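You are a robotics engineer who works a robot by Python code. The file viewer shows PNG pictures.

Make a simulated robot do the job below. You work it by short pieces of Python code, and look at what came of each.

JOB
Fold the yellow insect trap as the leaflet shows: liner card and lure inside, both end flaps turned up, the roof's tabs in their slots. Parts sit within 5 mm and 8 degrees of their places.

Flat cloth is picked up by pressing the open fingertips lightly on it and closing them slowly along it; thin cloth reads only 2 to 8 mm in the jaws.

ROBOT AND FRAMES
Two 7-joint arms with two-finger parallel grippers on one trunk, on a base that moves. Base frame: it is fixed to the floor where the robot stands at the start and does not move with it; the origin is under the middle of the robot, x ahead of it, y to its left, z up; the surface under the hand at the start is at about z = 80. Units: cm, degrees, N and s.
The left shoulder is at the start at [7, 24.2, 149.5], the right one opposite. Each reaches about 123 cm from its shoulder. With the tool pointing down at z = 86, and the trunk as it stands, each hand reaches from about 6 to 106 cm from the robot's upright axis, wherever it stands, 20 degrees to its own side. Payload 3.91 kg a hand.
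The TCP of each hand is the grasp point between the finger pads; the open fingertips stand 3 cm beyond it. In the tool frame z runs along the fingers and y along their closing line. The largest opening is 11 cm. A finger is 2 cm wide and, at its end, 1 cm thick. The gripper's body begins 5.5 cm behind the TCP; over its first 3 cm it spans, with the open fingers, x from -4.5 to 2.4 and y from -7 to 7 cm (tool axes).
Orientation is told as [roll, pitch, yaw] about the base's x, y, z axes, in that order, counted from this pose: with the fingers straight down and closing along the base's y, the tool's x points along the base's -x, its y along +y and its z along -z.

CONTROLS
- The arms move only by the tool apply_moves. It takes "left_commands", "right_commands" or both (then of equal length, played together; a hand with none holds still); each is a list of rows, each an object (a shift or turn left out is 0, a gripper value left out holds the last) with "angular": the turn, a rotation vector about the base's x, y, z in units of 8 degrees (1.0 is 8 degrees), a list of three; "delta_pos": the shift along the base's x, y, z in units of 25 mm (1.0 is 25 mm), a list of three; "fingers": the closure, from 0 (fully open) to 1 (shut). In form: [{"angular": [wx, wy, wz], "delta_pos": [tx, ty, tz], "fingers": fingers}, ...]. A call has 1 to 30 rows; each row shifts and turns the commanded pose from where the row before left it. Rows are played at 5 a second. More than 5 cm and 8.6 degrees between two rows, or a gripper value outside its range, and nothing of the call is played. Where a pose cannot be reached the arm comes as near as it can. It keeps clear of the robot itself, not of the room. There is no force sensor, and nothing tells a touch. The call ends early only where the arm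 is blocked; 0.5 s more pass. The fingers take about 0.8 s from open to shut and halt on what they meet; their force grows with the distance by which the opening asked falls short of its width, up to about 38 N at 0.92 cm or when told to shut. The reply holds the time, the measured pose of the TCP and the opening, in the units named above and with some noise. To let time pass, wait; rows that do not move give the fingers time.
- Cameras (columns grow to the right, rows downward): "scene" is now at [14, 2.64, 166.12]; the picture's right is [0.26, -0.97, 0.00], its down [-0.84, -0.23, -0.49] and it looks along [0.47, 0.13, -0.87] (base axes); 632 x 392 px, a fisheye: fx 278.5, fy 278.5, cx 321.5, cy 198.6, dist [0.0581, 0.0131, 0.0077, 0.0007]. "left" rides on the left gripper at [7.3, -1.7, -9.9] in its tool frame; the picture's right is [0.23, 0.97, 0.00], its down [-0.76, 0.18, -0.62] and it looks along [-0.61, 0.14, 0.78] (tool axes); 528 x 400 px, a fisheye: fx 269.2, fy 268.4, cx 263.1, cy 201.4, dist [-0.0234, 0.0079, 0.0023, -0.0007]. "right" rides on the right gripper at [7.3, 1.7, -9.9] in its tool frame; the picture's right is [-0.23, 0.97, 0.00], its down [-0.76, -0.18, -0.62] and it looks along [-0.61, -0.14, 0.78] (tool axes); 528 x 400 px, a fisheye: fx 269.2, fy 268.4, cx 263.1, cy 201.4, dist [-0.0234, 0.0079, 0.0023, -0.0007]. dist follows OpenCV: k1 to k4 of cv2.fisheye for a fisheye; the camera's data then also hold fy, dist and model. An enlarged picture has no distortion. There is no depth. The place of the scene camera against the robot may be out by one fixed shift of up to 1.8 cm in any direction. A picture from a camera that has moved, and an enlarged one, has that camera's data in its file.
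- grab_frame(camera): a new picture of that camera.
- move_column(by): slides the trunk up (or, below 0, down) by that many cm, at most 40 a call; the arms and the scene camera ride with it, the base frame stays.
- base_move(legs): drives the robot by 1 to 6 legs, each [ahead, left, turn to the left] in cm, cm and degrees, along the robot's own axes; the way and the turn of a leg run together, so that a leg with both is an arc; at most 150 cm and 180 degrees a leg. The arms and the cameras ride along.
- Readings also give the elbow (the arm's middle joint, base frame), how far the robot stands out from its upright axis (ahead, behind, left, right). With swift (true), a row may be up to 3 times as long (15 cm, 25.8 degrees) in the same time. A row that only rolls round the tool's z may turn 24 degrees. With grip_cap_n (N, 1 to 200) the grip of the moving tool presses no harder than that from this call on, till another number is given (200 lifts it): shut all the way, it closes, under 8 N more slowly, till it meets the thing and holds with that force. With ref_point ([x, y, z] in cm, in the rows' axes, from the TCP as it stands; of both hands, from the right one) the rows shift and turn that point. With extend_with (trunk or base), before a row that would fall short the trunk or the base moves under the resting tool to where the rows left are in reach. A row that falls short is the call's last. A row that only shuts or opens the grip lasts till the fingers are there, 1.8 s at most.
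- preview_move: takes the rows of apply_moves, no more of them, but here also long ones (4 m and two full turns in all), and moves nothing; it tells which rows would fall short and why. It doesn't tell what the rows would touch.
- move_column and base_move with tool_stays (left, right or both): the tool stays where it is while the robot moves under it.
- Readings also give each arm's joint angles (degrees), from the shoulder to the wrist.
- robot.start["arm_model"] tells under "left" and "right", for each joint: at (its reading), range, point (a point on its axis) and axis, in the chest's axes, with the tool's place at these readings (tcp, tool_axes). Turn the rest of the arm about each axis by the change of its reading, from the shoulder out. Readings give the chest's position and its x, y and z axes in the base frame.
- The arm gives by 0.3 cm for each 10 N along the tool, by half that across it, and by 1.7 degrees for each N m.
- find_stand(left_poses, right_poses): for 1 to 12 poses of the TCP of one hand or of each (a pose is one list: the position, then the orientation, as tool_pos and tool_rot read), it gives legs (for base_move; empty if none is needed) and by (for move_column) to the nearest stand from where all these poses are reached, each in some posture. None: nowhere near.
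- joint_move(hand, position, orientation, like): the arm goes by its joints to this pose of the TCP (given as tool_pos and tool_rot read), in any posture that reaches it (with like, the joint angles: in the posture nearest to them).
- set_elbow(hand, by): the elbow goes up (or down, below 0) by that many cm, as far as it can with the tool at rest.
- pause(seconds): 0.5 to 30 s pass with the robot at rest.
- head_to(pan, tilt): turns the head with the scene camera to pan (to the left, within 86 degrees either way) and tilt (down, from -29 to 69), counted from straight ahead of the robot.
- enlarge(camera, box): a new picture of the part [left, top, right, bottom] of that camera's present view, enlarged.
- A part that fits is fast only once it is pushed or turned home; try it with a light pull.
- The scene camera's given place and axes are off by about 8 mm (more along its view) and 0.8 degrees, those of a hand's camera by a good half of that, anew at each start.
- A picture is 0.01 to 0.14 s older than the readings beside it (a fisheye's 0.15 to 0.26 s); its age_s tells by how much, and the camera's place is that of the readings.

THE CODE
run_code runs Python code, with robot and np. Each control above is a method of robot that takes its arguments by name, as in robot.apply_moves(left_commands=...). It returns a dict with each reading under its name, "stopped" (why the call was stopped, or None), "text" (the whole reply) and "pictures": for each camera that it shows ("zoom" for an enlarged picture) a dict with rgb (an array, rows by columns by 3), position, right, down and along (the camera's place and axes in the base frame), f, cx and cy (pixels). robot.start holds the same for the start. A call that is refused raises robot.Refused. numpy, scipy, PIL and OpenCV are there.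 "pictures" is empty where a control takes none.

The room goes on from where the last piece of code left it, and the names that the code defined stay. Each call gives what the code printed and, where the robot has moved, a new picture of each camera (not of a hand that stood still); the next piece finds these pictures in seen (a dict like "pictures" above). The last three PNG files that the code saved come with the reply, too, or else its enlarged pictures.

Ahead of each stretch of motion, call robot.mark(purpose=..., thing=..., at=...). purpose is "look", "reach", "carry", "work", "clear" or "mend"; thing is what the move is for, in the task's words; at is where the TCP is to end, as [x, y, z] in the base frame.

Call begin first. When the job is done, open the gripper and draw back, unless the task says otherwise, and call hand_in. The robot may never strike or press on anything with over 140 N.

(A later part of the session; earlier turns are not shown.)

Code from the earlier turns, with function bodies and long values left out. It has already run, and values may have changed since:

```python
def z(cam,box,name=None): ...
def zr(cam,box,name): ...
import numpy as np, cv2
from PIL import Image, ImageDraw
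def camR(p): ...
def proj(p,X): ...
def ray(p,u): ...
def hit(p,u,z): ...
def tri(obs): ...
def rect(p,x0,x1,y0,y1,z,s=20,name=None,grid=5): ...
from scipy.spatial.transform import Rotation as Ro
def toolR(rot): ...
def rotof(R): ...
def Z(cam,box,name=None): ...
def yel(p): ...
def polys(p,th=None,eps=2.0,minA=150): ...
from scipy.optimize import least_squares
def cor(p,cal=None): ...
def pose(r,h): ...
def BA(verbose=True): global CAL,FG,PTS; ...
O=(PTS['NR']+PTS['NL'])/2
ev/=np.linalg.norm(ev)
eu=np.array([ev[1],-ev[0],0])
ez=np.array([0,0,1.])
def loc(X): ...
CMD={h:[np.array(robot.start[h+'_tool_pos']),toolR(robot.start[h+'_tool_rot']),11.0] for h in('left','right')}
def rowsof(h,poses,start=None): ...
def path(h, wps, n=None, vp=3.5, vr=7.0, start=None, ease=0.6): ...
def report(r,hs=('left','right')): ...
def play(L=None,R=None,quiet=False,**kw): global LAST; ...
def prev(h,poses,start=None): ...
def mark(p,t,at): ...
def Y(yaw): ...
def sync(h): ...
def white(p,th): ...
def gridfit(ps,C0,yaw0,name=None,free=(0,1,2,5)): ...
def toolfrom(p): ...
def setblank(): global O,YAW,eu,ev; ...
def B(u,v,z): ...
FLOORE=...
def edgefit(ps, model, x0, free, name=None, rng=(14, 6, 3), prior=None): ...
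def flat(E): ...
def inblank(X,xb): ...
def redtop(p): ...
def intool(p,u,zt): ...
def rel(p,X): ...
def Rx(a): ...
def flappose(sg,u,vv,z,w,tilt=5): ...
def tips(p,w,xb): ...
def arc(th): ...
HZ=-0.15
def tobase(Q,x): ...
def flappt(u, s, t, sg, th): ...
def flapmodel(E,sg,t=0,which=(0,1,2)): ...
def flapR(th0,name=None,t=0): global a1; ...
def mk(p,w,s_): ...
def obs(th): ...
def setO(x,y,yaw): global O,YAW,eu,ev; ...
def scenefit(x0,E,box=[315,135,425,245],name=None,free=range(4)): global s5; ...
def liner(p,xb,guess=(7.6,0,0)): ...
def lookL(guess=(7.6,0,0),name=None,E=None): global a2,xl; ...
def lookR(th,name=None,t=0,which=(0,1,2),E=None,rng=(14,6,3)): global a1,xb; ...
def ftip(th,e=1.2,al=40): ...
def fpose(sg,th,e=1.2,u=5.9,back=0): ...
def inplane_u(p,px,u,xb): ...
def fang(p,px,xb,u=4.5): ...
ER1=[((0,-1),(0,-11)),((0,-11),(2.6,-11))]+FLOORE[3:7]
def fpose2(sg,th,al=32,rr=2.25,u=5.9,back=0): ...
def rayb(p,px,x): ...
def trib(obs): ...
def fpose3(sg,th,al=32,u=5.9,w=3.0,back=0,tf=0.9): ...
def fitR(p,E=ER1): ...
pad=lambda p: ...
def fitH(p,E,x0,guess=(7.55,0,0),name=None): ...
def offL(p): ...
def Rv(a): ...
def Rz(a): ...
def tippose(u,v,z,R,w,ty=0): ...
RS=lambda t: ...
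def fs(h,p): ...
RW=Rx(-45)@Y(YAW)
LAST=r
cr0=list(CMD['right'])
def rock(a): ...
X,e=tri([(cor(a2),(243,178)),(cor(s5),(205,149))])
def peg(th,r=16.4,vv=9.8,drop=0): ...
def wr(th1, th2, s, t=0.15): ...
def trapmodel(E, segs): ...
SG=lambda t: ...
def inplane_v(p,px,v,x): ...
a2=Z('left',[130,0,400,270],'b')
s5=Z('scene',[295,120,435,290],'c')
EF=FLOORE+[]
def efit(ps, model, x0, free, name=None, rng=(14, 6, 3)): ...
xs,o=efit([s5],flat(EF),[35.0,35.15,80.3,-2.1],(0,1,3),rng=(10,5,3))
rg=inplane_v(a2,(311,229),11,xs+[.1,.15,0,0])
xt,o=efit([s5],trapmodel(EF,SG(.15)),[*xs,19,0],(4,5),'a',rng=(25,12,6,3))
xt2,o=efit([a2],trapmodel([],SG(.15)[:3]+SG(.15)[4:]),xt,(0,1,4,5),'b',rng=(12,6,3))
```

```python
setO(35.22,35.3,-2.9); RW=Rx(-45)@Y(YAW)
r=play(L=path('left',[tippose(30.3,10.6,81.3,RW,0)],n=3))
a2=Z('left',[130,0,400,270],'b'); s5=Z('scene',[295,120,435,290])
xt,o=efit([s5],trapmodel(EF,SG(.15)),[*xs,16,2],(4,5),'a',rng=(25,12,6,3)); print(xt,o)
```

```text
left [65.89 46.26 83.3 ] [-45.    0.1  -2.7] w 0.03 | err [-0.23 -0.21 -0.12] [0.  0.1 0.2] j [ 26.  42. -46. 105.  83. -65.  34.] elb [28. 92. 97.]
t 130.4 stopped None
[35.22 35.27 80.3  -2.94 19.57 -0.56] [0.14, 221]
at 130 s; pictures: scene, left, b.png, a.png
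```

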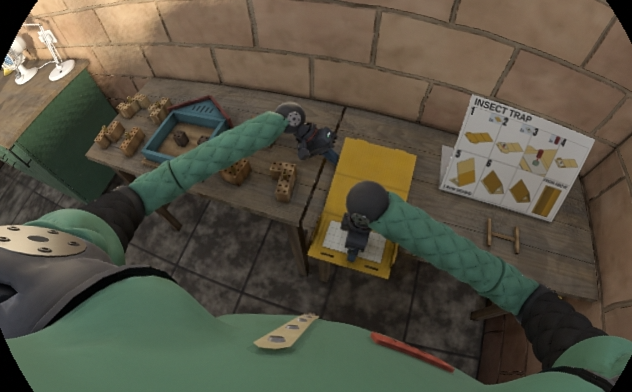

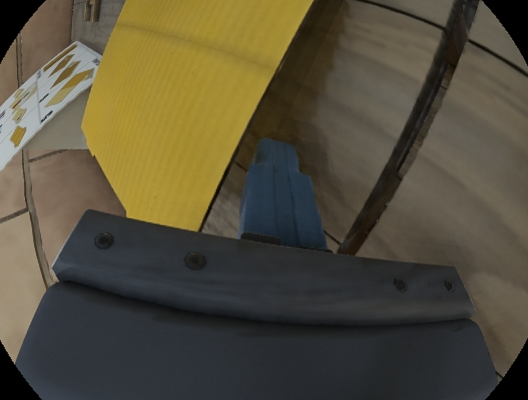

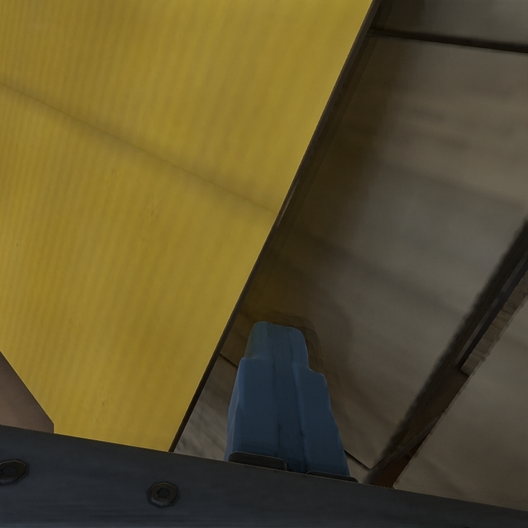

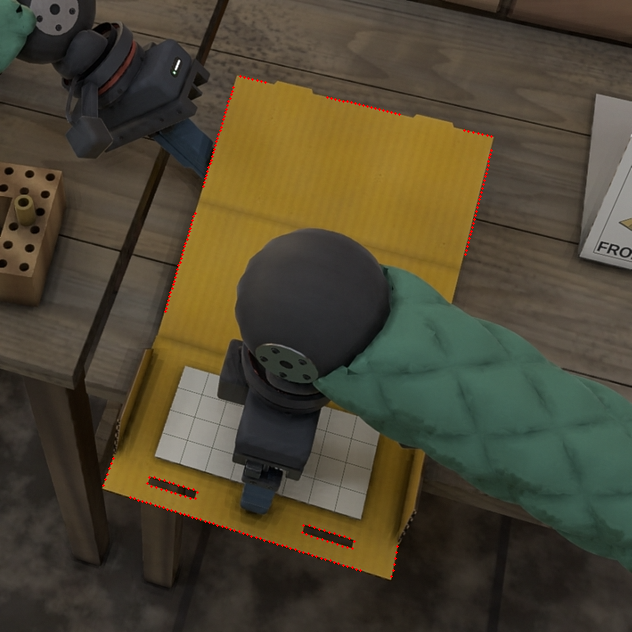

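```python
cr=CMD['right']; cl=CMD['left']
RP=Rv(-20)@Y(YAW)
pl=path('left',[tippose(30.1,10.0,82.45,RW,0)],n=3)
pr=[cr,cr]+path('right',[(cr[0]+[0,0,3.0],None,9.3),(B(7,-3,88.6),Rv(-5)@Y(YAW+75),9),(B(6.2,-10,88.6),Rv(-16)@Y(YAW+15),4),tippose(7.2,-11.1,84.3,RP,3.2),tippose(7.2,-11.1,81.5,RP,3.0)],n=16)
print(len(pr)); prev('right',pr)
mark('reach','right end flap (to slide the trap)',pr[-1][0])
r=play(L=pl,R=pr)
a1=Z('right',[130,0,400,270],'b'); s5=Z('scene',[295,120,435,290],'a')
```

```text
18
every row is in reach
left [65.55 45.61 84.64] [-45.    0.   -2.6] w 0.03 | err [-0.34 -0.27  0.07] [0.  0.  0.3] j [ 26.  42. -46. 106.  83. -65.  35.] elb [28. 92. 97.]
right [40.76 23.95 84.41] [ -0.6 -19.9  -2.6] w 3.12 | err [-0.06  0.05  0.09] [-0.56  0.13  0.1 ] j [  16.   40.  -64.  139.   12. -101.   75.] elb [ 21. -23.  92.]
t 134.5 stopped None
at 134 s; pictures: scene, right, left, b.png, a.png
```

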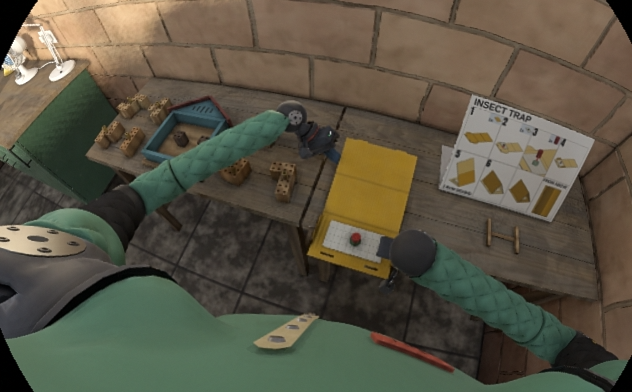

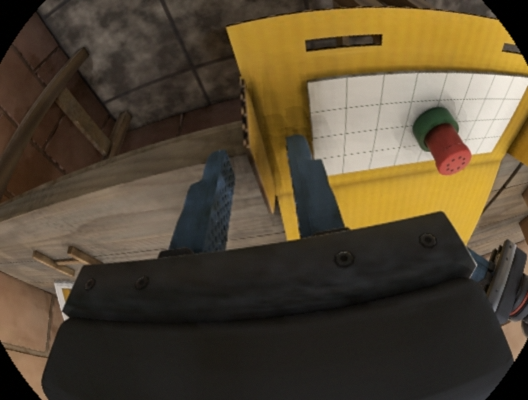

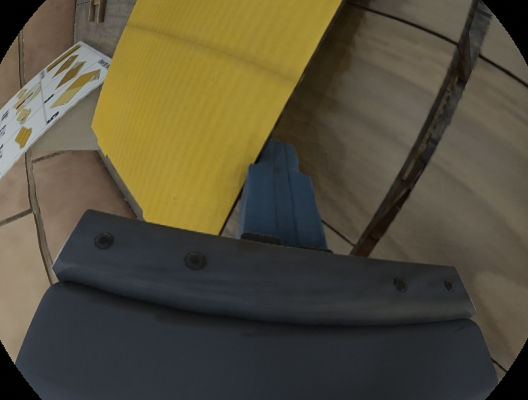

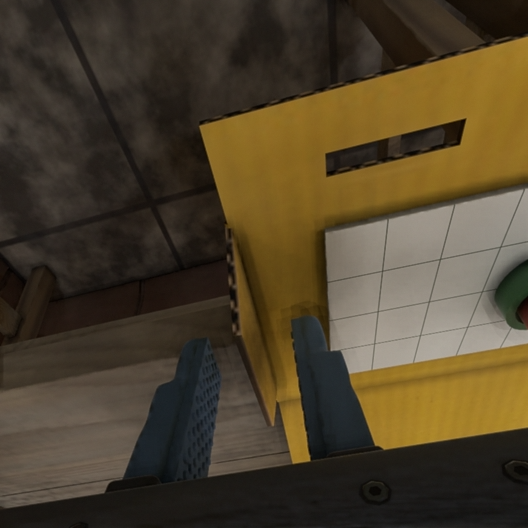

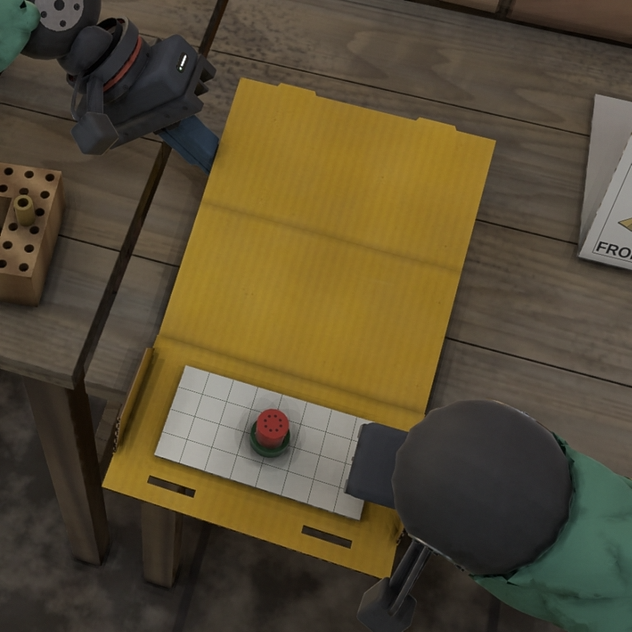

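```python
xb,q,o=fitH(a1,ER1,[35.3,35.3,80.1,-3.1],guess=(7.5,0,0),name='a'); print(xb,q,o,tips(a1,3.1,xb),fang(a1,(238,335),xb))
tp=tips(a1,3.1,xb); dv=-11.06-(tp[0][1]+tp[1][1])/2; print(dv)
cr=CMD['right']; cl=CMD['left']; P1=cr[0]+dv*ev+[0,0,-0.15]
r=play(R=[[P1,cr[1],1.6],[P1,cr[1],0]],grip_cap_n=15)
D=16.6*eu+0.3*ev
pr=path('right',[(P1+D,None,0)],n=18,ease=.8); pl=path('left',[(cl[0]+D+[0,0,-.15],None,0)],n=18,ease=.8)
print(robot.preview_move(left_commands=rowsof('left',pl),right_commands=rowsof('right',pr))['text'])
```

```text
[35.46 35.44 79.82 -3.58] [ 7.57  0.02  0.28 -0.19] [0.15, 47] [array([  7.12, -12.78,   1.49]), array([ 7.08, -9.68,  1.46])] (np.float64(86.6), np.float64(3.26))
0.1668191812455344
right [40.74 24.01 84.27] [ -0.2 -20.2  -3. ] w 0.14 | err [-0.09 -0.06  0.1 ] [-0.2  -0.19 -0.17] j [  16.   40.  -64.  139.   12. -101.   75.] elb [ 20. -23.  92.]
t 136.6 stopped None
every row is in reach
at 137 s; pictures: scene, right, a.png
```

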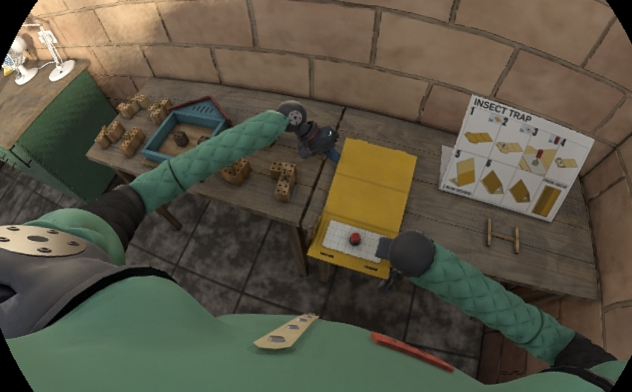

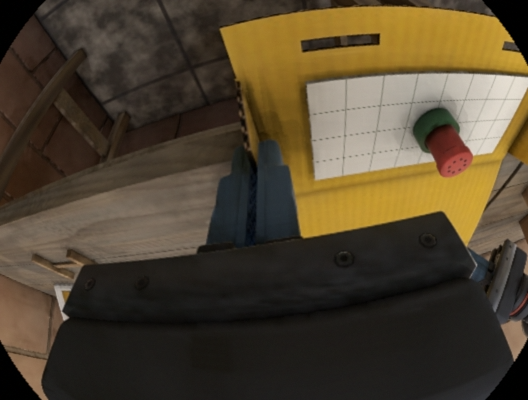

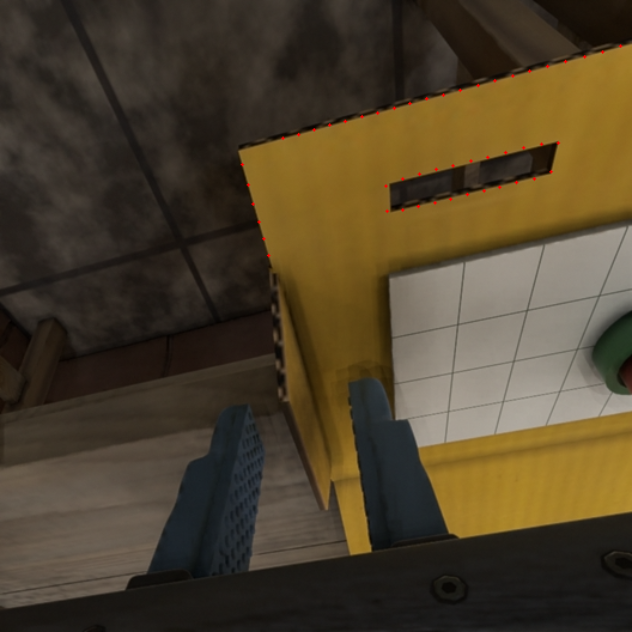

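```python
mark('carry','trap (back onto the table)',pr[-1][0])
r=play(L=pl,R=pr)
a1=Z('right',[130,0,400,270],'b'); s5=Z('scene',[310,95,440,255])
xs,o=efit([s5],flat(EF[:1]+EF[2:]),[51.85,34.8,80.3,-3.0],(0,1,3),rng=(14,8,3)); print(xs,o)
xt,o=efit([s5],trapmodel(EF[:1]+EF[2:],SG(.15)),[*xs,18,0],(0,1,3,4,5),'a',rng=(12,6,3)); print(xt,o)
x2,_=gridfit([s5],tobase([7.55,0,.3],xt),xt[3]+90,free=(0,1,5)); print(inblank(x2,xt),x2[5]-xt[3])
```

```text
left [82.16 45.15 84.37] [-45.    0.   -2.6] w 0.03 | err [-0.33 -0.19 -0.05] [0.  0.  0.3] j [ 39.  32. -46.  83.  87. -71.  25.] elb [39. 84. 98.]
right [57.44 23.71 84.15] [ -0.2 -20.1  -3. ] w 0.22 | err [ 0.01  0.18 -0.02] [-0.19 -0.09 -0.17] j [ 26.  37. -58. 125.  23. -96.  67.] elb [ 28. -20.  94.]
t 141.1 stopped None
[51.71 34.79 80.3  -3.31] [0.06, 100]
[51.71 34.78 80.3  -3.39 16.07  2.57] [0.12, 210]
[7.61 0.07 0.3 ] -0.22157292462861422
at 141 s; pictures: scene, right, left, b.png, a.png
```

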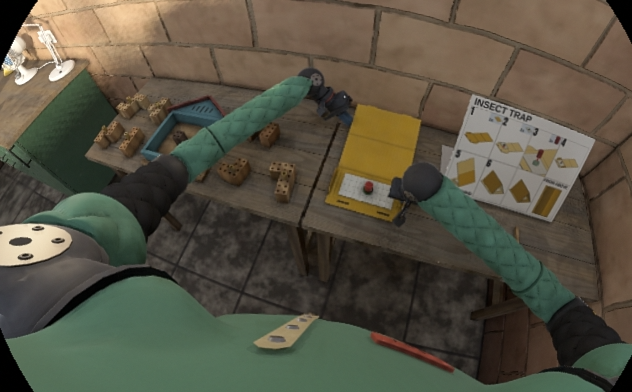

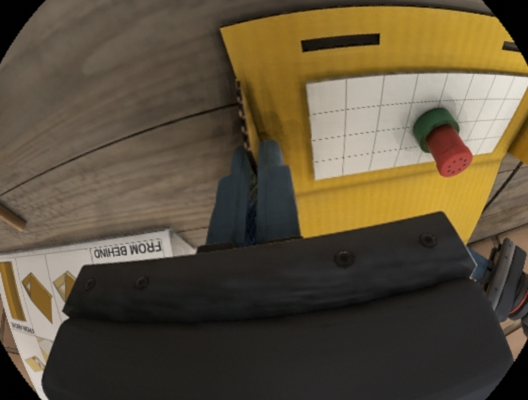

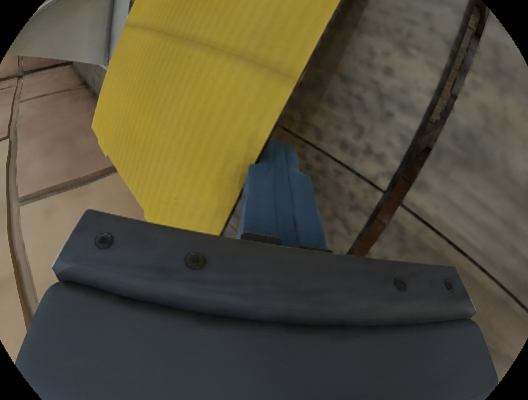

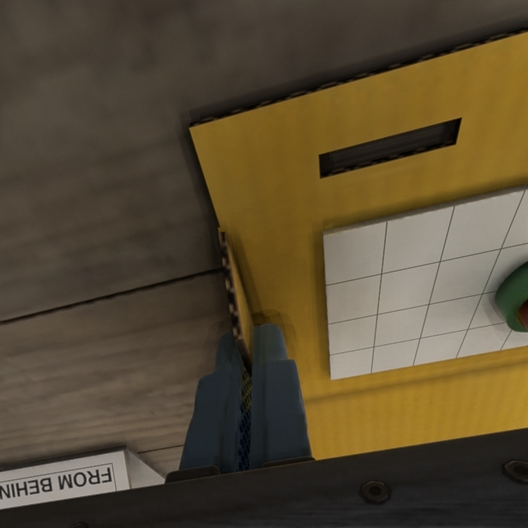

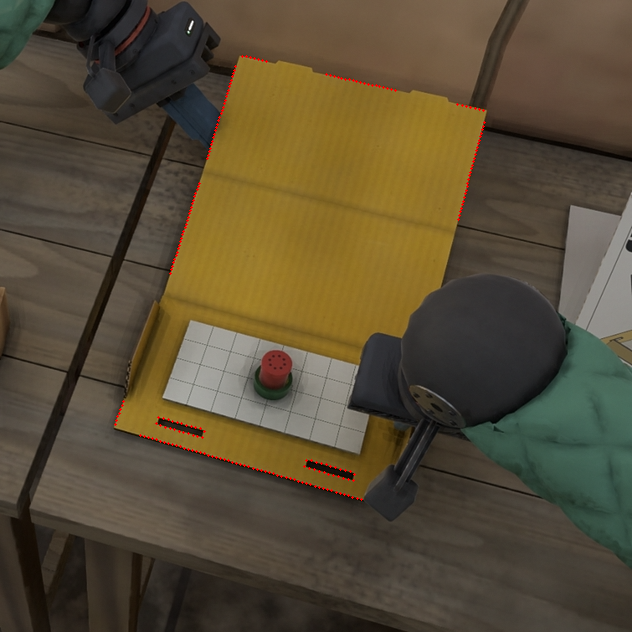

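```python
setO(51.78,34.88,-3.35); RW=Rx(-45)@Y(YAW)
cr=CMD['right']; RH=Rv(-50)@Y(YAW)
def holdpose(u,z,w=5.6,R=RH): return [B(u,0,z)-R@np.array([1,0,3]),R,w]
pr=[[cr[0],cr[1],2.6]]+path('right',[(cr[0]+[-0.9,0,2.6],None,3),tippose(3.5,-6,85,Rv(-38)@Y(YAW),5),holdpose(2.2,82.3),holdpose(2.2,81.0)],start=[cr[0],cr[1],2.6],n=10)
prev('right',pr)
mark('reach','trap floor (hold it down)',holdpose(2.2,80.3)[0])
r=play(R=pr,grip_cap_n=200)
a1=Z('right',[100,20,420,280],'b'); s5=Z('scene',[310,95,440,255],'a')
```

```text
every row is in reach
right [52.28 34.98 83.78] [ -0.2 -50.2  -3.3] w 5.5 | err [-0.04  0.13  0.09] [-0.14 -0.19 -0.1 ] j [ 24.  28. -75. 125. -19. -94.  78.] elb [ 28. -13.  89.]
t 144.1 stopped None
at 144 s; pictures: scene, right, b.png, a.png
```

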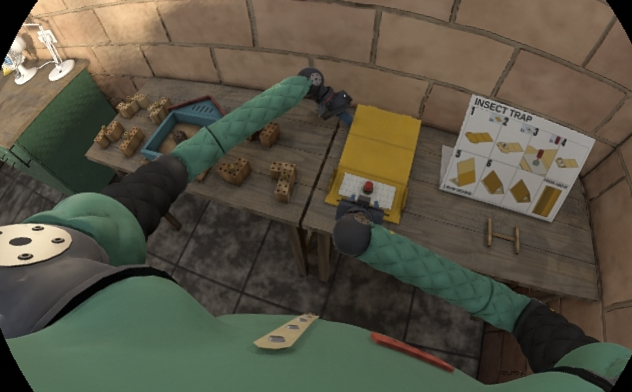

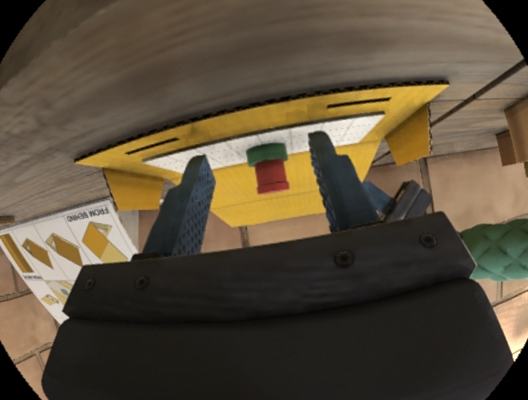

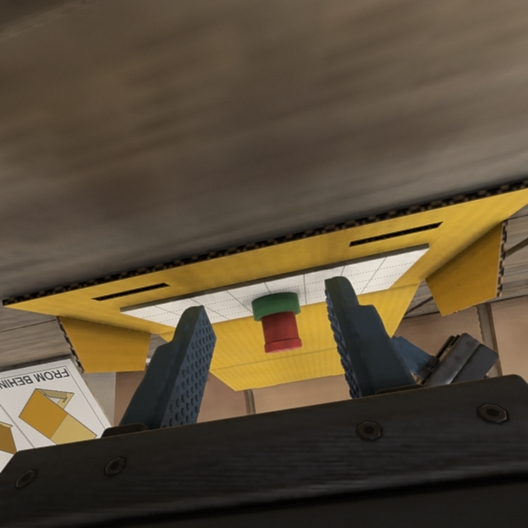

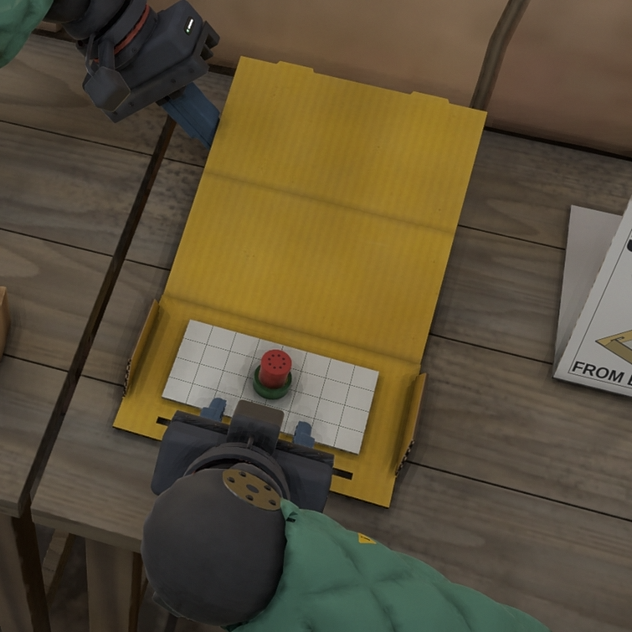

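```python
def boxpts(x0,x1,y0,y1,z0,z1,d=0.25):
    g=[np.linspace(a,b,max(2,int(abs(b-a)/d)+1)) for a,b in((x0,x1),(y0,y1),(z0,z1))]
    P=np.stack(np.meshgrid(*g,indexing='ij'),-1); m=np.zeros(P.shape[:3],bool); m[[0,-1]]=1; m[:,[0,-1]]=1; m[:,:,[0,-1]]=1; return P[m]
def grip_pts(w,h='left'):
    F=[boxpts(-1,1,s*w/2,s*(w/2+1),0,3,.2) for s in(-1,1)]+[boxpts(-1,1,s*w/2,s*(w/2+1.6),-5.5,0) for s in(-1,1)]
    hw=max(5.6,w/2+1.6); cy=-1.7 if h=='left' else 1.7
    Bd=[boxpts(-2.4,2.4,-hw,hw,-12.5,-5.5,.5),boxpts(-4.5,-2.4,-2.2,2.2,-12,-5.5,.5),boxpts(5,9.5,cy-2,cy+2,-13,-8,.5),boxpts(-4,4,-4,4,-23,-12.5,.8)]
    return np.vstack(F),np.vstack(Bd)
def toloc(X): return np.stack([(X-O)@eu,(X-O)@ev,X[:,2]-O[2]],1)
def paneldist(X,th1,th2,which):
    # distance off the outer face, and off the panel's body
    L=toloc(X); s0,ln,a=(0,12,th1) if which==0 else (12,11.9,th1+th2); a=np.radians(a)
    p=wr(th1,th2,s0,0); d=L[:,[0,2]]-p; s=d@[np.cos(a),np.sin(a)]; n=d@[np.sin(a),-np.cos(a)]-.15
    ins=(s>=0)&(s<=ln)&(np.abs(L[:,1])<=11)
    e=np.sqrt(np.maximum(0,np.maximum(-s,s-ln))**2+np.maximum(0,np.abs(L[:,1])-11)**2+np.maximum(0,np.abs(n+.15)-.15)**2)
    return (n[ins].min() if ins.any() else np.inf),e.min()
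def onroof(th1,th2,a,v,R,w):
    q=wr(th1,th2,12+a,-.15); ph=np.radians(th1+th2); n=np.sin(ph)*eu-np.cos(ph)*ez
    ys=1 if R[:,1]@(np.cos(ph)*eu+np.sin(ph)*ez)>0 else -1
    P=B(q[0],v,O[2]+q[1])-R@np.array([0,ys*w/2,3]); F,_=grip_pts(w)
    for _ in range(3): P=P-n*paneldist(P+F@R.T,th1,th2,1)[0]
    return [P,R,w]
def onboth(th1,th2,a,w,v=2,dw=0):
    q=wr(th1,th2,12+a,-.15); bs=np.linspace(0,11.99,1200); W=np.array([wr(th1,th2,b,-.15) for b in bs]); dd=np.linalg.norm(W-q,axis=1)
    i=np.where(dd>=w)[0][-1]; c=W[i]-q; t=np.degrees(np.arctan2(-c[1],c[0])); m=(W[i]+q)/2
    R=Rv(t)@Y(YAW-90); return [B(m[0],v,O[2]+m[1])-R@np.array([0,0,3]),R,w+dw],round(t,1),round(12-bs[i],1)
def RSw(psi,t=45): return Rz(-psi)@Rx(-t)@Y(YAW)
A=[(22,3,6,9.9,0),(29,5,6.5,9.8,0),(37,7,7,9.7,4),(45,9,7,9.5,11),(53,11,7.2,9.2,19),(60,14,7.4,8.7,27),(66,16,7.5,8.1,35),(72,19,7.5,7.4,43),(77,21,7.5,6.6,51),(81,24,7.5,5.8,59),(85,26,7.5,5,67),(88,29,7.5,4.2,75),(91,32,7.5,3.4,83),(93,34,7.5,3,88)]
PA_=[onroof(t1,t2,a,v,RSw(ps),0) for t1,t2,a,v,ps in A]
Fr,Br=grip_pts(5.6,'right'); hp=holdpose(2.2,80.3); XR=hp[0]+np.vstack([Fr,Br])@hp[1].T
for (t1,t2,*_),p in zip(A,PA_):
    F,Bd=grip_pts(0); X=p[0]+Bd@p[1].T
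    print(t1,t2,loc(p[0]+3*p[1][:,2]),'body',round(min(paneldist(X,t1,t2,0)[1],paneldist(X,t1,t2,1)[1]),1),'maxx',round(X[:,0].max(),1),'R',round(paneldist(XR,t1,t2,1)[1],1))
print(loc(CMD['left'][0]+3*CMD['left'][1][:,2]))
Cc=[(102,52,7.5,10.2),(105,62,7.5,10.2),(106,72,7.5,10.2),(108,82,7.5,10.2),(111,92,7.5,10),(114,102,7.5,9.4),(116,111,7.5,8.6),(117,118,7.5,7.9),(120,120,7.5,7.76)]
PC_=[]
for c in Cc:
    p,t,b=onboth(*c); PC_.append(p); F,Bd=grip_pts(c[3]); X=p[0]+Bd@p[1].T
    print(c,t,b,'tab',wr(c[0],c[1],23.9,0),'body',round(min(paneldist(X,*c[:2],0)[1],paneldist(X,*c[:2],1)[1]),1),'R',round(paneldist(XR,*c[:2],1)[1],1))
prev('left',PA_+[onroof(98,42,7.5,2.5,RSw(90),6)]+PC_)
```

```text
22 3 [31.65  9.9   3.69] body 3.8 maxx 89.2 R 21.4
29 5 [31.47  9.8   6.36] body 3.3 maxx 89.0 R 21.0
37 7 [30.48  9.7   9.59] body 3.4 maxx 89.5 R 20.4
45 9 [28.45  9.5  12.36] body 3.4 maxx 89.9 R 19.7
53 11 [25.97  9.2  14.93] body 3.6 maxx 90.0 R 19.0
60 14 [23.09  8.7  16.94] body 3.8 maxx 89.5 R 18.2
66 16 [20.97  8.1  18.04] body 3.9 maxx 89.5 R 17.5
72 19 [18.53  7.4  18.79] body 4.3 maxx 88.8 R 16.8
77 21 [16.46  6.6  19.14] body 4.9 maxx 88.2 R 16.1
81 24 [14.55  5.8  19.22] body 5.8 maxx 87.3 R 15.6
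85 26 [12.77  5.   19.12] body 6.5 maxx 86.1 R 15.0
88 29 [11.21  4.2  18.83] body 7.1 maxx 84.8 R 14.0
91 32 [ 9.69  3.4  18.39] body 7.7 maxx 83.1 R 12.9
93 34 [ 8.71  3.   18.01] body 8.0 maxx 82.0 R 12.1
[30.06 10.12  2.  ]
(102, 52, 7.5, 10.2) 42.2 3.5 tab [ 0.41 16.8 ] body 6.4 R 6.1
(105, 62, 7.5, 10.2) 33.9 4.0 tab [-1.1  14.12] body 5.8 R 3.1
(106, 72, 7.5, 10.2) 28.8 4.7 tab [-1.6 11.8] body 5.1 R 1.0
(108, 82, 7.5, 10.2) 24.2 5.7 tab [-1.83  9.2 ] body 4.3 R 0.0
(111, 92, 7.5, 10) 19.1 6.6 tab [-1.65  6.4 ] body 3.5 R 0.4
(114, 102, 7.5, 9.4) 12.9 7.1 tab [-0.91  3.82] body 2.8 R 0.0
(116, 111, 7.5, 8.6) 7.1 7.2 tab [0.22 1.93] body 2.4 R 0.0
(117, 118, 7.5, 7.9) 3.0 7.3 tab [1.33 0.79] body 2.1 R 0.0
(120, 120, 7.5, 7.76) 0.1 7.5 tab [ 1.65 -0.06] body 2.0 R 0.0
every row is in reach
at 144 s; pictures: scene
```

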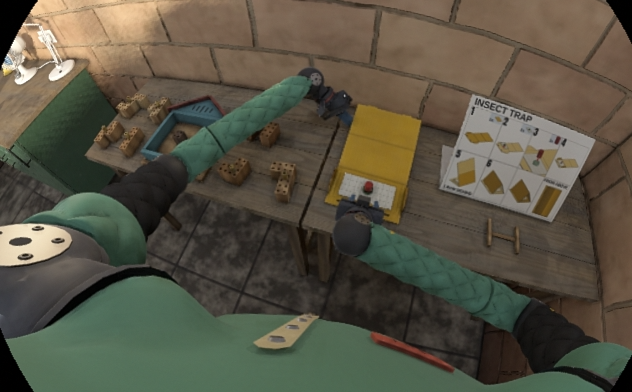

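```python
cr=CMD['right']
r=play(R=path('right',[(cr[0]+[0,0,-1.3],None,None)],n=3))
s5=Z('scene',[310,95,440,255]); EV=[((0,11),(0,8)),((0,-9),(0,-11)),((0,-11),(2.6,-11)),((2.6,11),(0,11))]
xt,o=efit([s5],trapmodel(EV,SG(.15)),xt,(0,1,3,4,5),rng=(8,4,3)); print(xt,o)
mark('work','wall panel',PA_[-1][0])
r=play(L=path('left',PA_[:7],vp=2.4,vr=6))
def lookT(t1,t2,t=.15,box=[305,90,445,260],free=(4,5),name='a',segs=None):
    global s5,xt
    s5=Z('scene',box); xt[4:]=t1,t2
    xt,o=efit([s5],trapmodel(EV,segs or SG(t)),xt,free,name,rng=(25,12,6,3)); print(xt,o)
lookT(66,14); a2=Z('left',[130,0,400,270],'b')
```

```text
right [52.29 35.08 82.99] [  0.  -50.5  -3.4] w 5.52 | err [-0.03  0.23  0.6 ] [-0.03 -0.5  -0.05] j [ 24.  28. -75. 124. -20. -93.  78.] elb [ 28. -13.  88.]
t 145.2 stopped None
[51.63 34.97 80.3  -3.73 16.36  2.42] [0.07, 134]
left [ 74.24  43.38 100.6 ] [-44.9  -0.5 -37.9] w 0.03 | err [-0.27 -0.02  0.14] [-0.23 -0.46  0.45] j [ 48.  33. -48.  93. 100. -97.  13.] elb [ 44.  85. 104.]
t 147.5 stopped None
[51.63 34.97 80.3  -3.73 40.01 26.82] [0.96, 62]
at 148 s; pictures: scene, right, left, a.png, b.png
```

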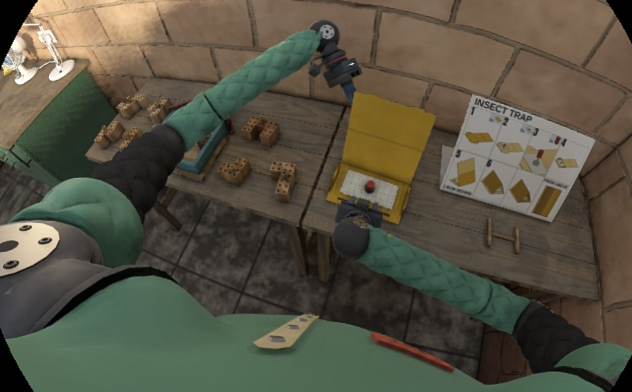

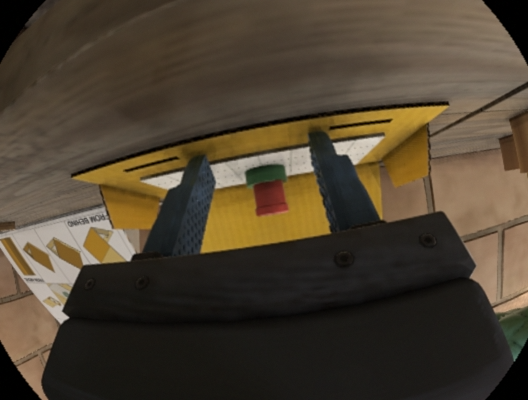

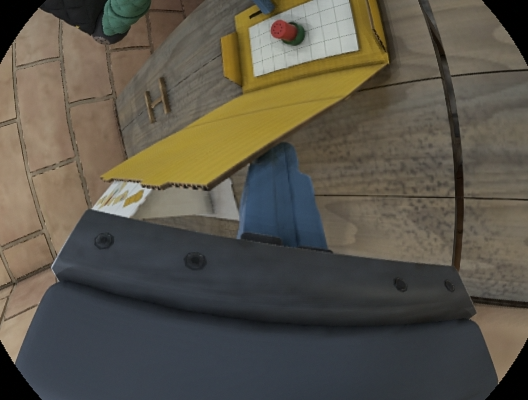

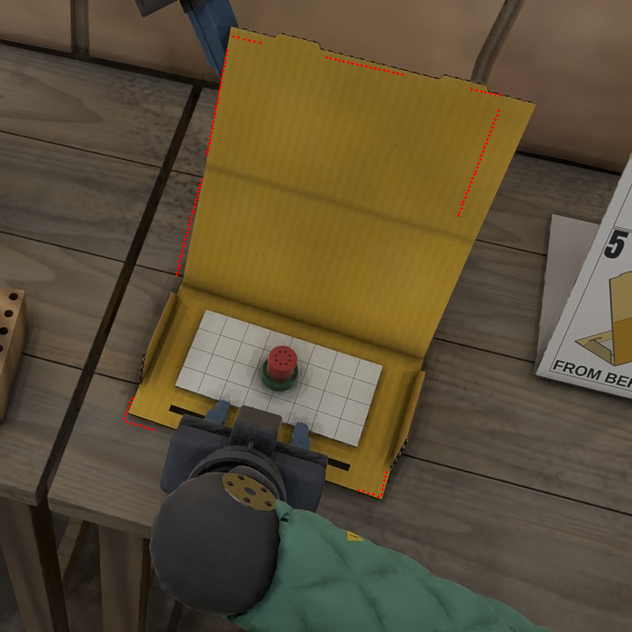

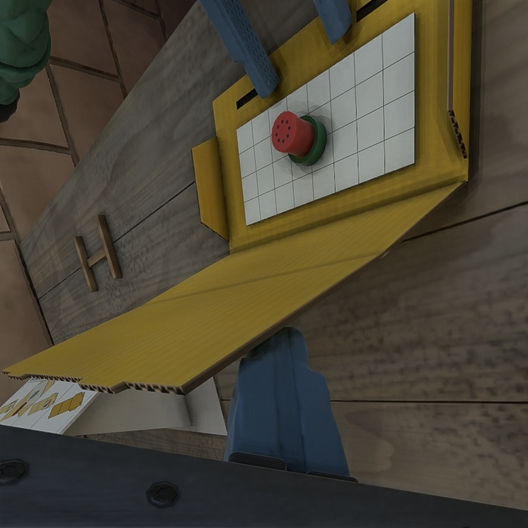

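```python
def P3(x,key):
    if key[0]=='f': return tobase([key[1],key[2],0],x)
    q=wr(x[4],x[5],key[1],key[3] if len(key)>3 else .15); return tobase([q[0],key[2],q[1]],x)
def ptfit(obs,x0,free=(0,1,3,4,5)):
    x=np.array(x0,float); free=list(free)
    def f(v):
        y=x.copy(); y[free]=v; return np.concatenate([proj(cor(p),P3(y,k))[0]-u for p,k,u in obs])
    o=least_squares(f,x[free]); x[free]=o.x; return x,o.fun.round(1)
ob=[(s5,('f',0,11),(129,412)),(s5,('f',0,-11),(381,498)),(s5,('w',23.5,11),(231,27)),(s5,('w',23.5,-11),(534,103)),(s5,('f',13.6,-11),(423,361)),(s5,('w',12,11),(204,168)),(s5,('w',12,-11),(474,239))]
xt,res=ptfit(ob,[*xt[:4],66,14]); print(xt,res)
xt,o=efit([s5],trapmodel(EV,SG(.15)),xt,(0,1,3,4,5),'a',rng=(6,3)); print(xt,o)
x2,_=gridfit([s5],tobase([7.55,0,.3],xt),xt[3]+90,free=(0,1,5)); print(inblank(x2,xt),x2[5]-xt[3])
P,R,w=pose(LAST,'left'); print(inblank(P+3*R[:,2],xt))
P,R,w=pose(LAST,'right'); print([inblank(P+R@np.array([1,s*3.3,3]),xt) for s in(-1,1)])
k=Z('right',[60,60,460,260],'b')
```

```text
[52.3  34.65 80.3  -5.9  65.21  3.27] [ 1.2 -1.6  3.2 -3.6  5.9  4.1 -6.   0.4 -3.6  0.7  4.2  0.9 -4.5  2.4]
[52.23 34.73 80.3  -4.83 60.61 10.69] [0.44, 90]
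[ 7.74 -0.07  0.3 ] -1.824316136911727
[20.06  8.69 18.18]
[array([ 1.89, -2.93,  0.12]), array([1.73, 3.67, 0.1 ])]
at 148 s; pictures: a.png, b.png
```

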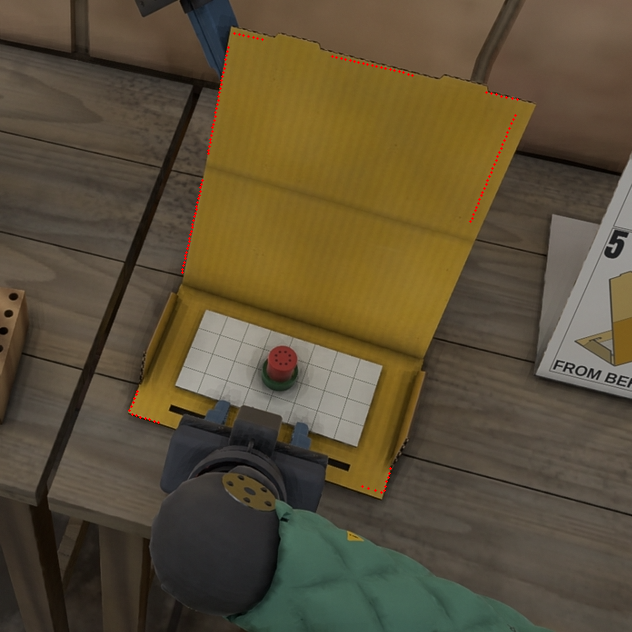

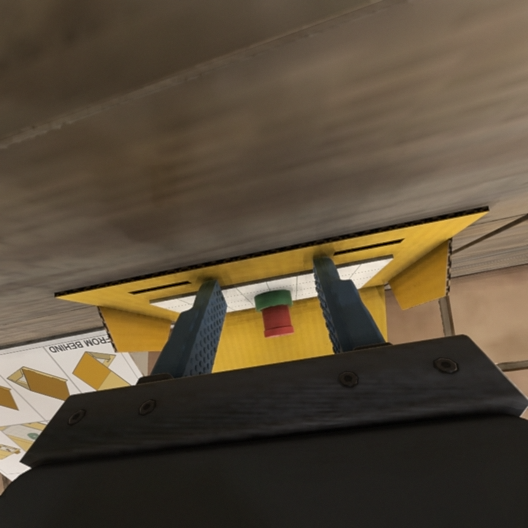

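```python
def tobase(Q,x):
    Q=np.array(Q,float); ang=[x[6],x[7],x[3]] if len(x)>7 else [0,0,x[3]]
    return x[:3]+Q@Ro.from_euler('xyz',ang,degrees=True).as_matrix().T
def inblank(X,x):
    ang=[x[6],x[7],x[3]] if len(x)>7 else [0,0,x[3]]
    return (X[:3]-x[:3])@Ro.from_euler('xyz',ang,degrees=True).as_matrix()
ob2=ob+[(a2,('f',0,-11),(213,98)),(a2,('f',13.6,-11),(231,252)),(a2,('f',13.6,11),(467,182)),(a2,('w',23.5,11),(183,388)),(a2,('w',23.5,-11),(3,373)),(a2,('w',12,11),(385,252)),(k,('f',0,-11),(55,296)),(k,('f',0,11),(488,211))]
x8,res=ptfit(ob,[*xt[:4],66,14,0,0],range(8)); print(x8,res)
x8,res=ptfit(ob2,[*xt[:4],66,14,0,0],range(8)); print(x8,res)
P,R,w=pose(LAST,'left'); print(inblank(P+3*R[:,2],x8))
P,R,w=pose(LAST,'right'); print([inblank(P+R@np.array([1,s*3.3,3]),x8) for s in(-1,1)])
k2=Z('left',[140,0,400,160],'a')
```

```text
[51.82 34.79 80.61 -6.62 65.43  2.86 -0.58 -4.13] [-1.2  0.3  1.5  0.7  0.   0.5 -0.9 -0.5  0.1 -1.5  1.3 -1.8 -0.7  2.2]
[51.97 35.03 80.18 -6.59 65.23  3.72 -0.13 -6.69] [-3.5  0.2 -2.6  0.8 -4.7  2.1 -2.3  4.2 -2.3 -3.7 -1.8 -2.6 -2.8  3.2  1.3  7.3 -2.   4.9 -2.7  0.4  0.6  1.6 -1.1  0.5 -4.5  1.4 -4.9  1.9  2.4
  0. ]
[22.07  9.   15.85]
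[array([ 2.28, -3.14, -0.04]), array([1.92, 3.45, 0.01])]
at 148 s; pictures: a.png
```

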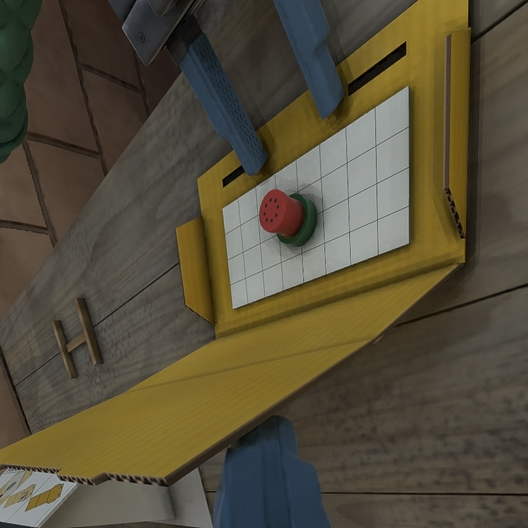

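```python
cr=CMD['right']
r=play(R=[[cr[0]+[0,0,-.3],cr[1],cr[2]],[cr[0]+[0,0,-.6],cr[1],cr[2]]]); report(r,['left'])
s5=Z('scene',[305,90,445,260],'a'); a2=Z('left',[130,0,400,270],'b')
```

```text
right [52.33 35.15 82.92] [  0.  -51.2  -3.3] w 5.52 | err [0.01 0.3  1.13] [-0.07 -1.2   0.05] j [ 24.  28. -75. 124. -21. -93.  78.] elb [ 27. -13.  89.]
t 148.1 stopped None
left [ 74.23  43.4  100.58] [-45.   -0.3 -37.9] w 0.03 | err [-0.28 -0.    0.12] [-0.19 -0.24  0.45] j [ 48.  33. -48.  93. 100. -97.  13.] elb [ 44.  85. 104.]
t 148.1 stopped None
at 148 s; pictures: scene, a.png, b.png
```

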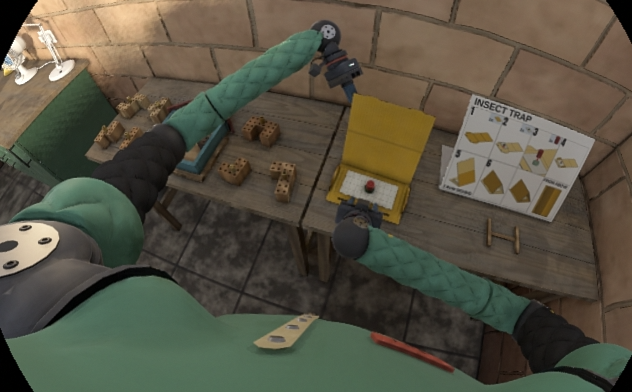

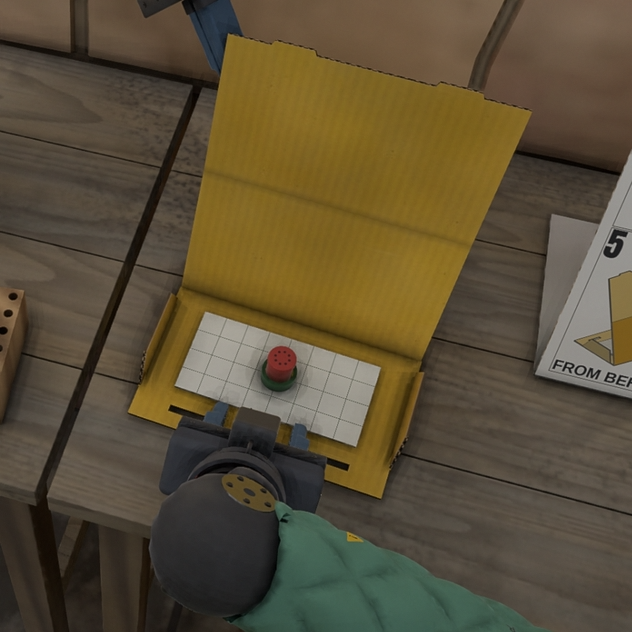

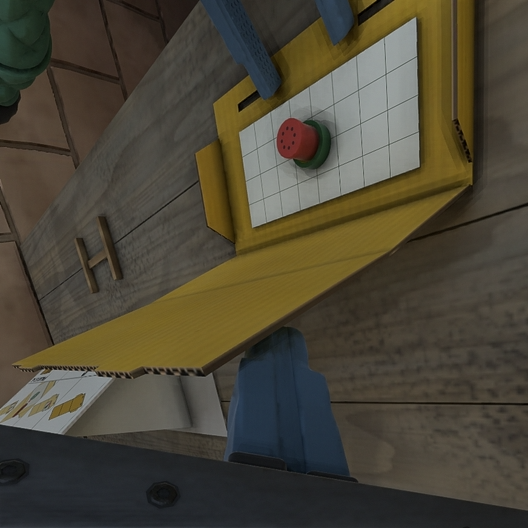

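```python
ob=[(s5,('f',0,11),(129,412)),(s5,('f',0,-11),(381,498)),(s5,('w',23.5,11),(228,34)),(s5,('w',23.5,-11),(530,112)),(s5,('f',13.6,-11),(422,362)),(s5,('w',12,11),(203,171)),(s5,('w',12,-11),(472,244))]
ol=[(a2,('f',0,-11),(214,101)),(a2,('f',13.6,-11),(237,256)),(a2,('f',13.6,11),(472,184)),(a2,('w',23.5,11),(201,370)),(a2,('w',23.5,-11),(13,365))]
for o_ in(ob,ob+ol):
    x8,res=ptfit(o_,x8,range(8)); print(x8,res)
pL=tobase([7.55,0,.3],x8); xg,_=gridfit([a2],pL,x8[3]+90,free=range(6)); print(xg)
P,R,w=pose(LAST,'left'); print(inblank(P+3*R[:,2],x8))
```

```text
[51.91 34.83 80.44 -6.7  67.73  4.14 -0.59 -3.29] [-1.1  0.   0.7  0.4 -0.2  1.1  0.2 -1.  -0.2 -1.1  1.3 -0.9 -0.7  1.4]
[51.9  34.97 80.41 -6.41 67.39  8.2  -0.09 -2.94] [-3.   0.  -1.3  0.2 -3.4  5.2 -2.3  4.8 -3.1 -0.9 -0.  -1.2 -2.9  1.4 -1.8  3.8 -3.3  1.1 -4.7 -0.7 -1.2  2.3 -1.7  2.7]
[59.43 34.23 80.88 -0.26 -1.23 -6.94]
[21.05  9.03 17.01]
at 148 s; pictures: none, as the robot has not moved
```

```python
setO(51.95,34.92,-6.6)
A2=[(72,12,6.5,8.9,39),(77,16,6.5,8.8,47),(82,19,6.5,8.7,55),(87,22,6.5,8.6,63),(91,25,6.5,8.5,71),(95,28,6.5,8.4,79),(99,31,6.5,8.3,86),(102,33,6.5,8.2,90)]
PA2=[onroof(t1,t2,a,v,RSw(ps),0) for t1,t2,a,v,ps in A2]
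print(loc(CMD['left'][0]+3*CMD['left'][1][:,2]),[loc(p[0]+3*p[1][:,2]).round(1).tolist() for p in PA2])
pl=path('left',PA2,vp=2.2,vr=6); prev('left',pl)
mark('work','wall panel',PA2[-1][0])
r=play(L=pl); report(r,['right'])
s5=Z('scene',[305,110,445,260],'a'); a2=Z('left',[100,0,420,280],'b'); k=Z('right',[60,60,460,260],'c')
```

```text
[20.31  9.22 18.04] [[19.4, 8.9, 17.6], [17.3, 8.8, 18.1], [15.2, 8.7, 18.3], [13.0, 8.6, 18.3], [11.2, 8.5, 18.0], [9.4, 8.4, 17.5], [7.8, 8.3, 16.9], [6.6, 8.2, 16.3]]
every row is in reach
left [61.22 42.   98.73] [-45.1  -0.2 -96.4] w 0.03 | err [-0.35 -0.06  0.02] [-0.19  0.12  0.2 ] j [  74.   34.  -91.  101.  115. -104.  -26.] elb [ 52.  85. 120.]
t 150.6 stopped None
right [52.36 35.11 82.9 ] [  0.1 -51.5  -3.4] w 5.54 | err [0.04 0.26 1.11] [-0.03 -1.5   0.03] j [ 24.  28. -75. 124. -21. -93.  78.] elb [ 28. -13.  88.]
t 150.6 stopped None
at 151 s; pictures: scene, left, a.png, b.png, c.png
```

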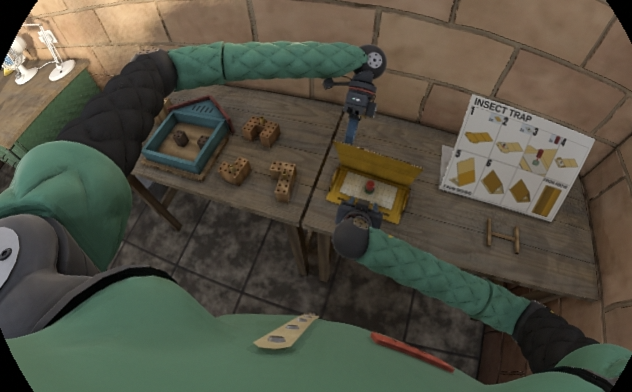

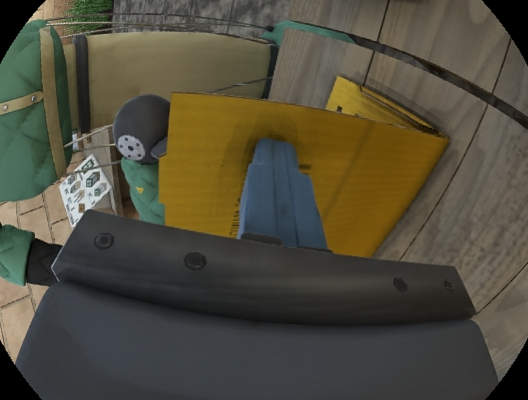

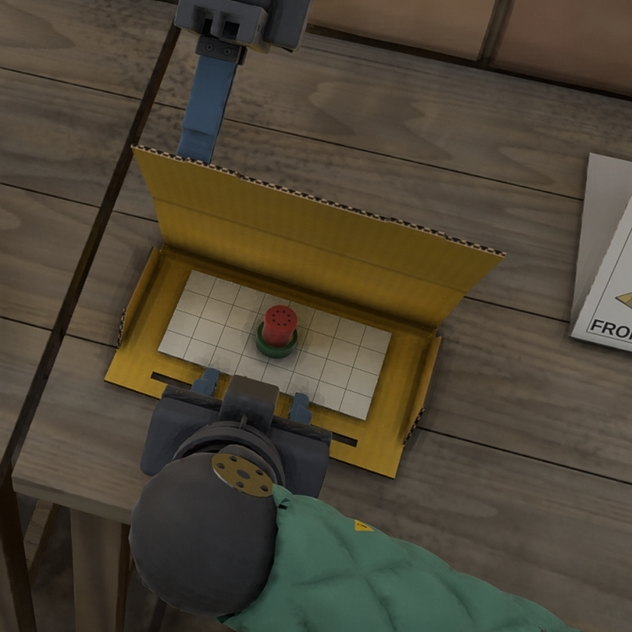

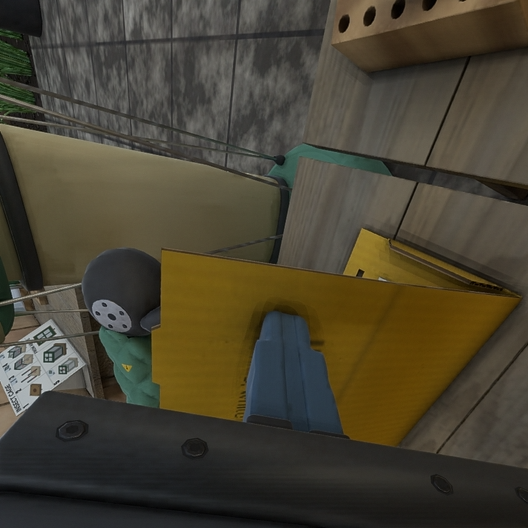

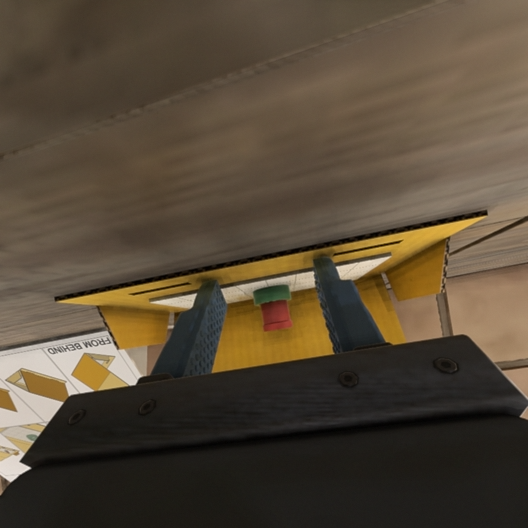

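```python
ob=[(s5,('f',0,11),(105,380)),(s5,('f',0,-11),(395,479)),(s5,('w',23.5,11,0),(133,147)),(s5,('w',23.5,-11,0),(504,255)),(s5,('f',13.45,-11),(436,333)),(s5,('f',13.45,11),(163,245)),(s5,('w',12,-11),(466,294))]
ol=[(a2,('f',0,11),(362,228)),(a2,('w',23.5,11,-.15),(161,250)),(a2,('w',12,11,-.15),(395,285)),(a2,('w',0,11,-.15),(521,297))]
x8[4:6]=104,25
for o_ in(ob,ob+ol):
    x8,res=ptfit(o_,x8,range(8)); print(x8,res)
print(ptfit(ob+ol,[*x8[:2],80.3,*x8[3:6]]))
P,R,w=pose(LAST,'left'); print(inblank(P+3*R[:,2],x8))
x2,_=gridfit([s5],tobase([7.55,0,.3],x8),x8[3]+90,free=(0,1,5)); print(inblank(x2,x8),x2[5]-x8[3])
```

```text
[ 51.89  34.81  80.28  -6.49 112.63   4.5   -0.16   1.87] [-0.9  0.  -0.1 -0.1 -0.1 -0.8  0.2  0.7 -0.6 -1.7  1.4  1.8  0.4  0.1]
[ 51.58  34.9   80.57  -6.36 113.37   1.42  -0.71   0.47] [-3.3  2.4 -0.5  0.9 -7.6  0.  -2.7 -0.3  0.  -4.1 -0.7  0.9 -2.   2.8 -4.6  4.9 -1.7  5.7  3.5  0.6  1.3  2.6]
(array([ 51.65,  34.97,  80.3 ,  -5.92, 112.73,   1.87]), array([-4.3,  3.1, -2.5,  1.1, -5.3,  1.5, -1.3,  2. , -2.9, -4.3, -2.9,  0.5, -2.9,  3. , -3.6,  3.9, -1.5,  9.8,  3.9,  0.5,  3.1, -0. ]))
[ 6.54  7.92 16.2 ]
[7.81 0.05 0.3 ] -0.35435667108620805
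at 151 s; pictures: none, as the robot has not moved
```

```python
setO(51.85,34.88,-6.45)
c=CMD['left']; HP=B(13.6,0,80.15)
def about(p,a,pt=None,rot=0):
    pt=HP if pt is None else pt; tip=p[0]+3*p[1][:,2]; R=Rv(-rot)@p[1]; return [pt+Rv(-a)@(tip-pt)-3*R[:,2],R,p[2]]
c113=list(c)
r=play(L=[about(c113,a,rot=a*0.6) for a in(2,6,10,13,15)])
def look3(n=True):
    global s5,a2,k
    s5=Z('scene',[305,110,445,260],'a'); a2=Z('left',[100,0,420,280],'b'); k=Z('right',[60,60,460,260])
    k1=Z('right',[70,140,200,260]); k2=Z('right',[340,90,460,210]); Image.fromarray(np.hstack([k1['rgb'][::-1,::-1],k2['rgb'][::-1,::-1]][::-1])).save('c.png')
look3()
```

```text
left [56.79 42.64 96.71] [-35.9  -0.3 -96.3] w 0.03 | err [-0.43  0.09  0.03] [-0.33 -0.06  0.3 ] j [ 73.  37. -92. 110. 106. -96. -23.] elb [ 50.  88. 120.]
t 152.7 stopped None
at 153 s; pictures: scene, left, a.png, b.png, c.png
```

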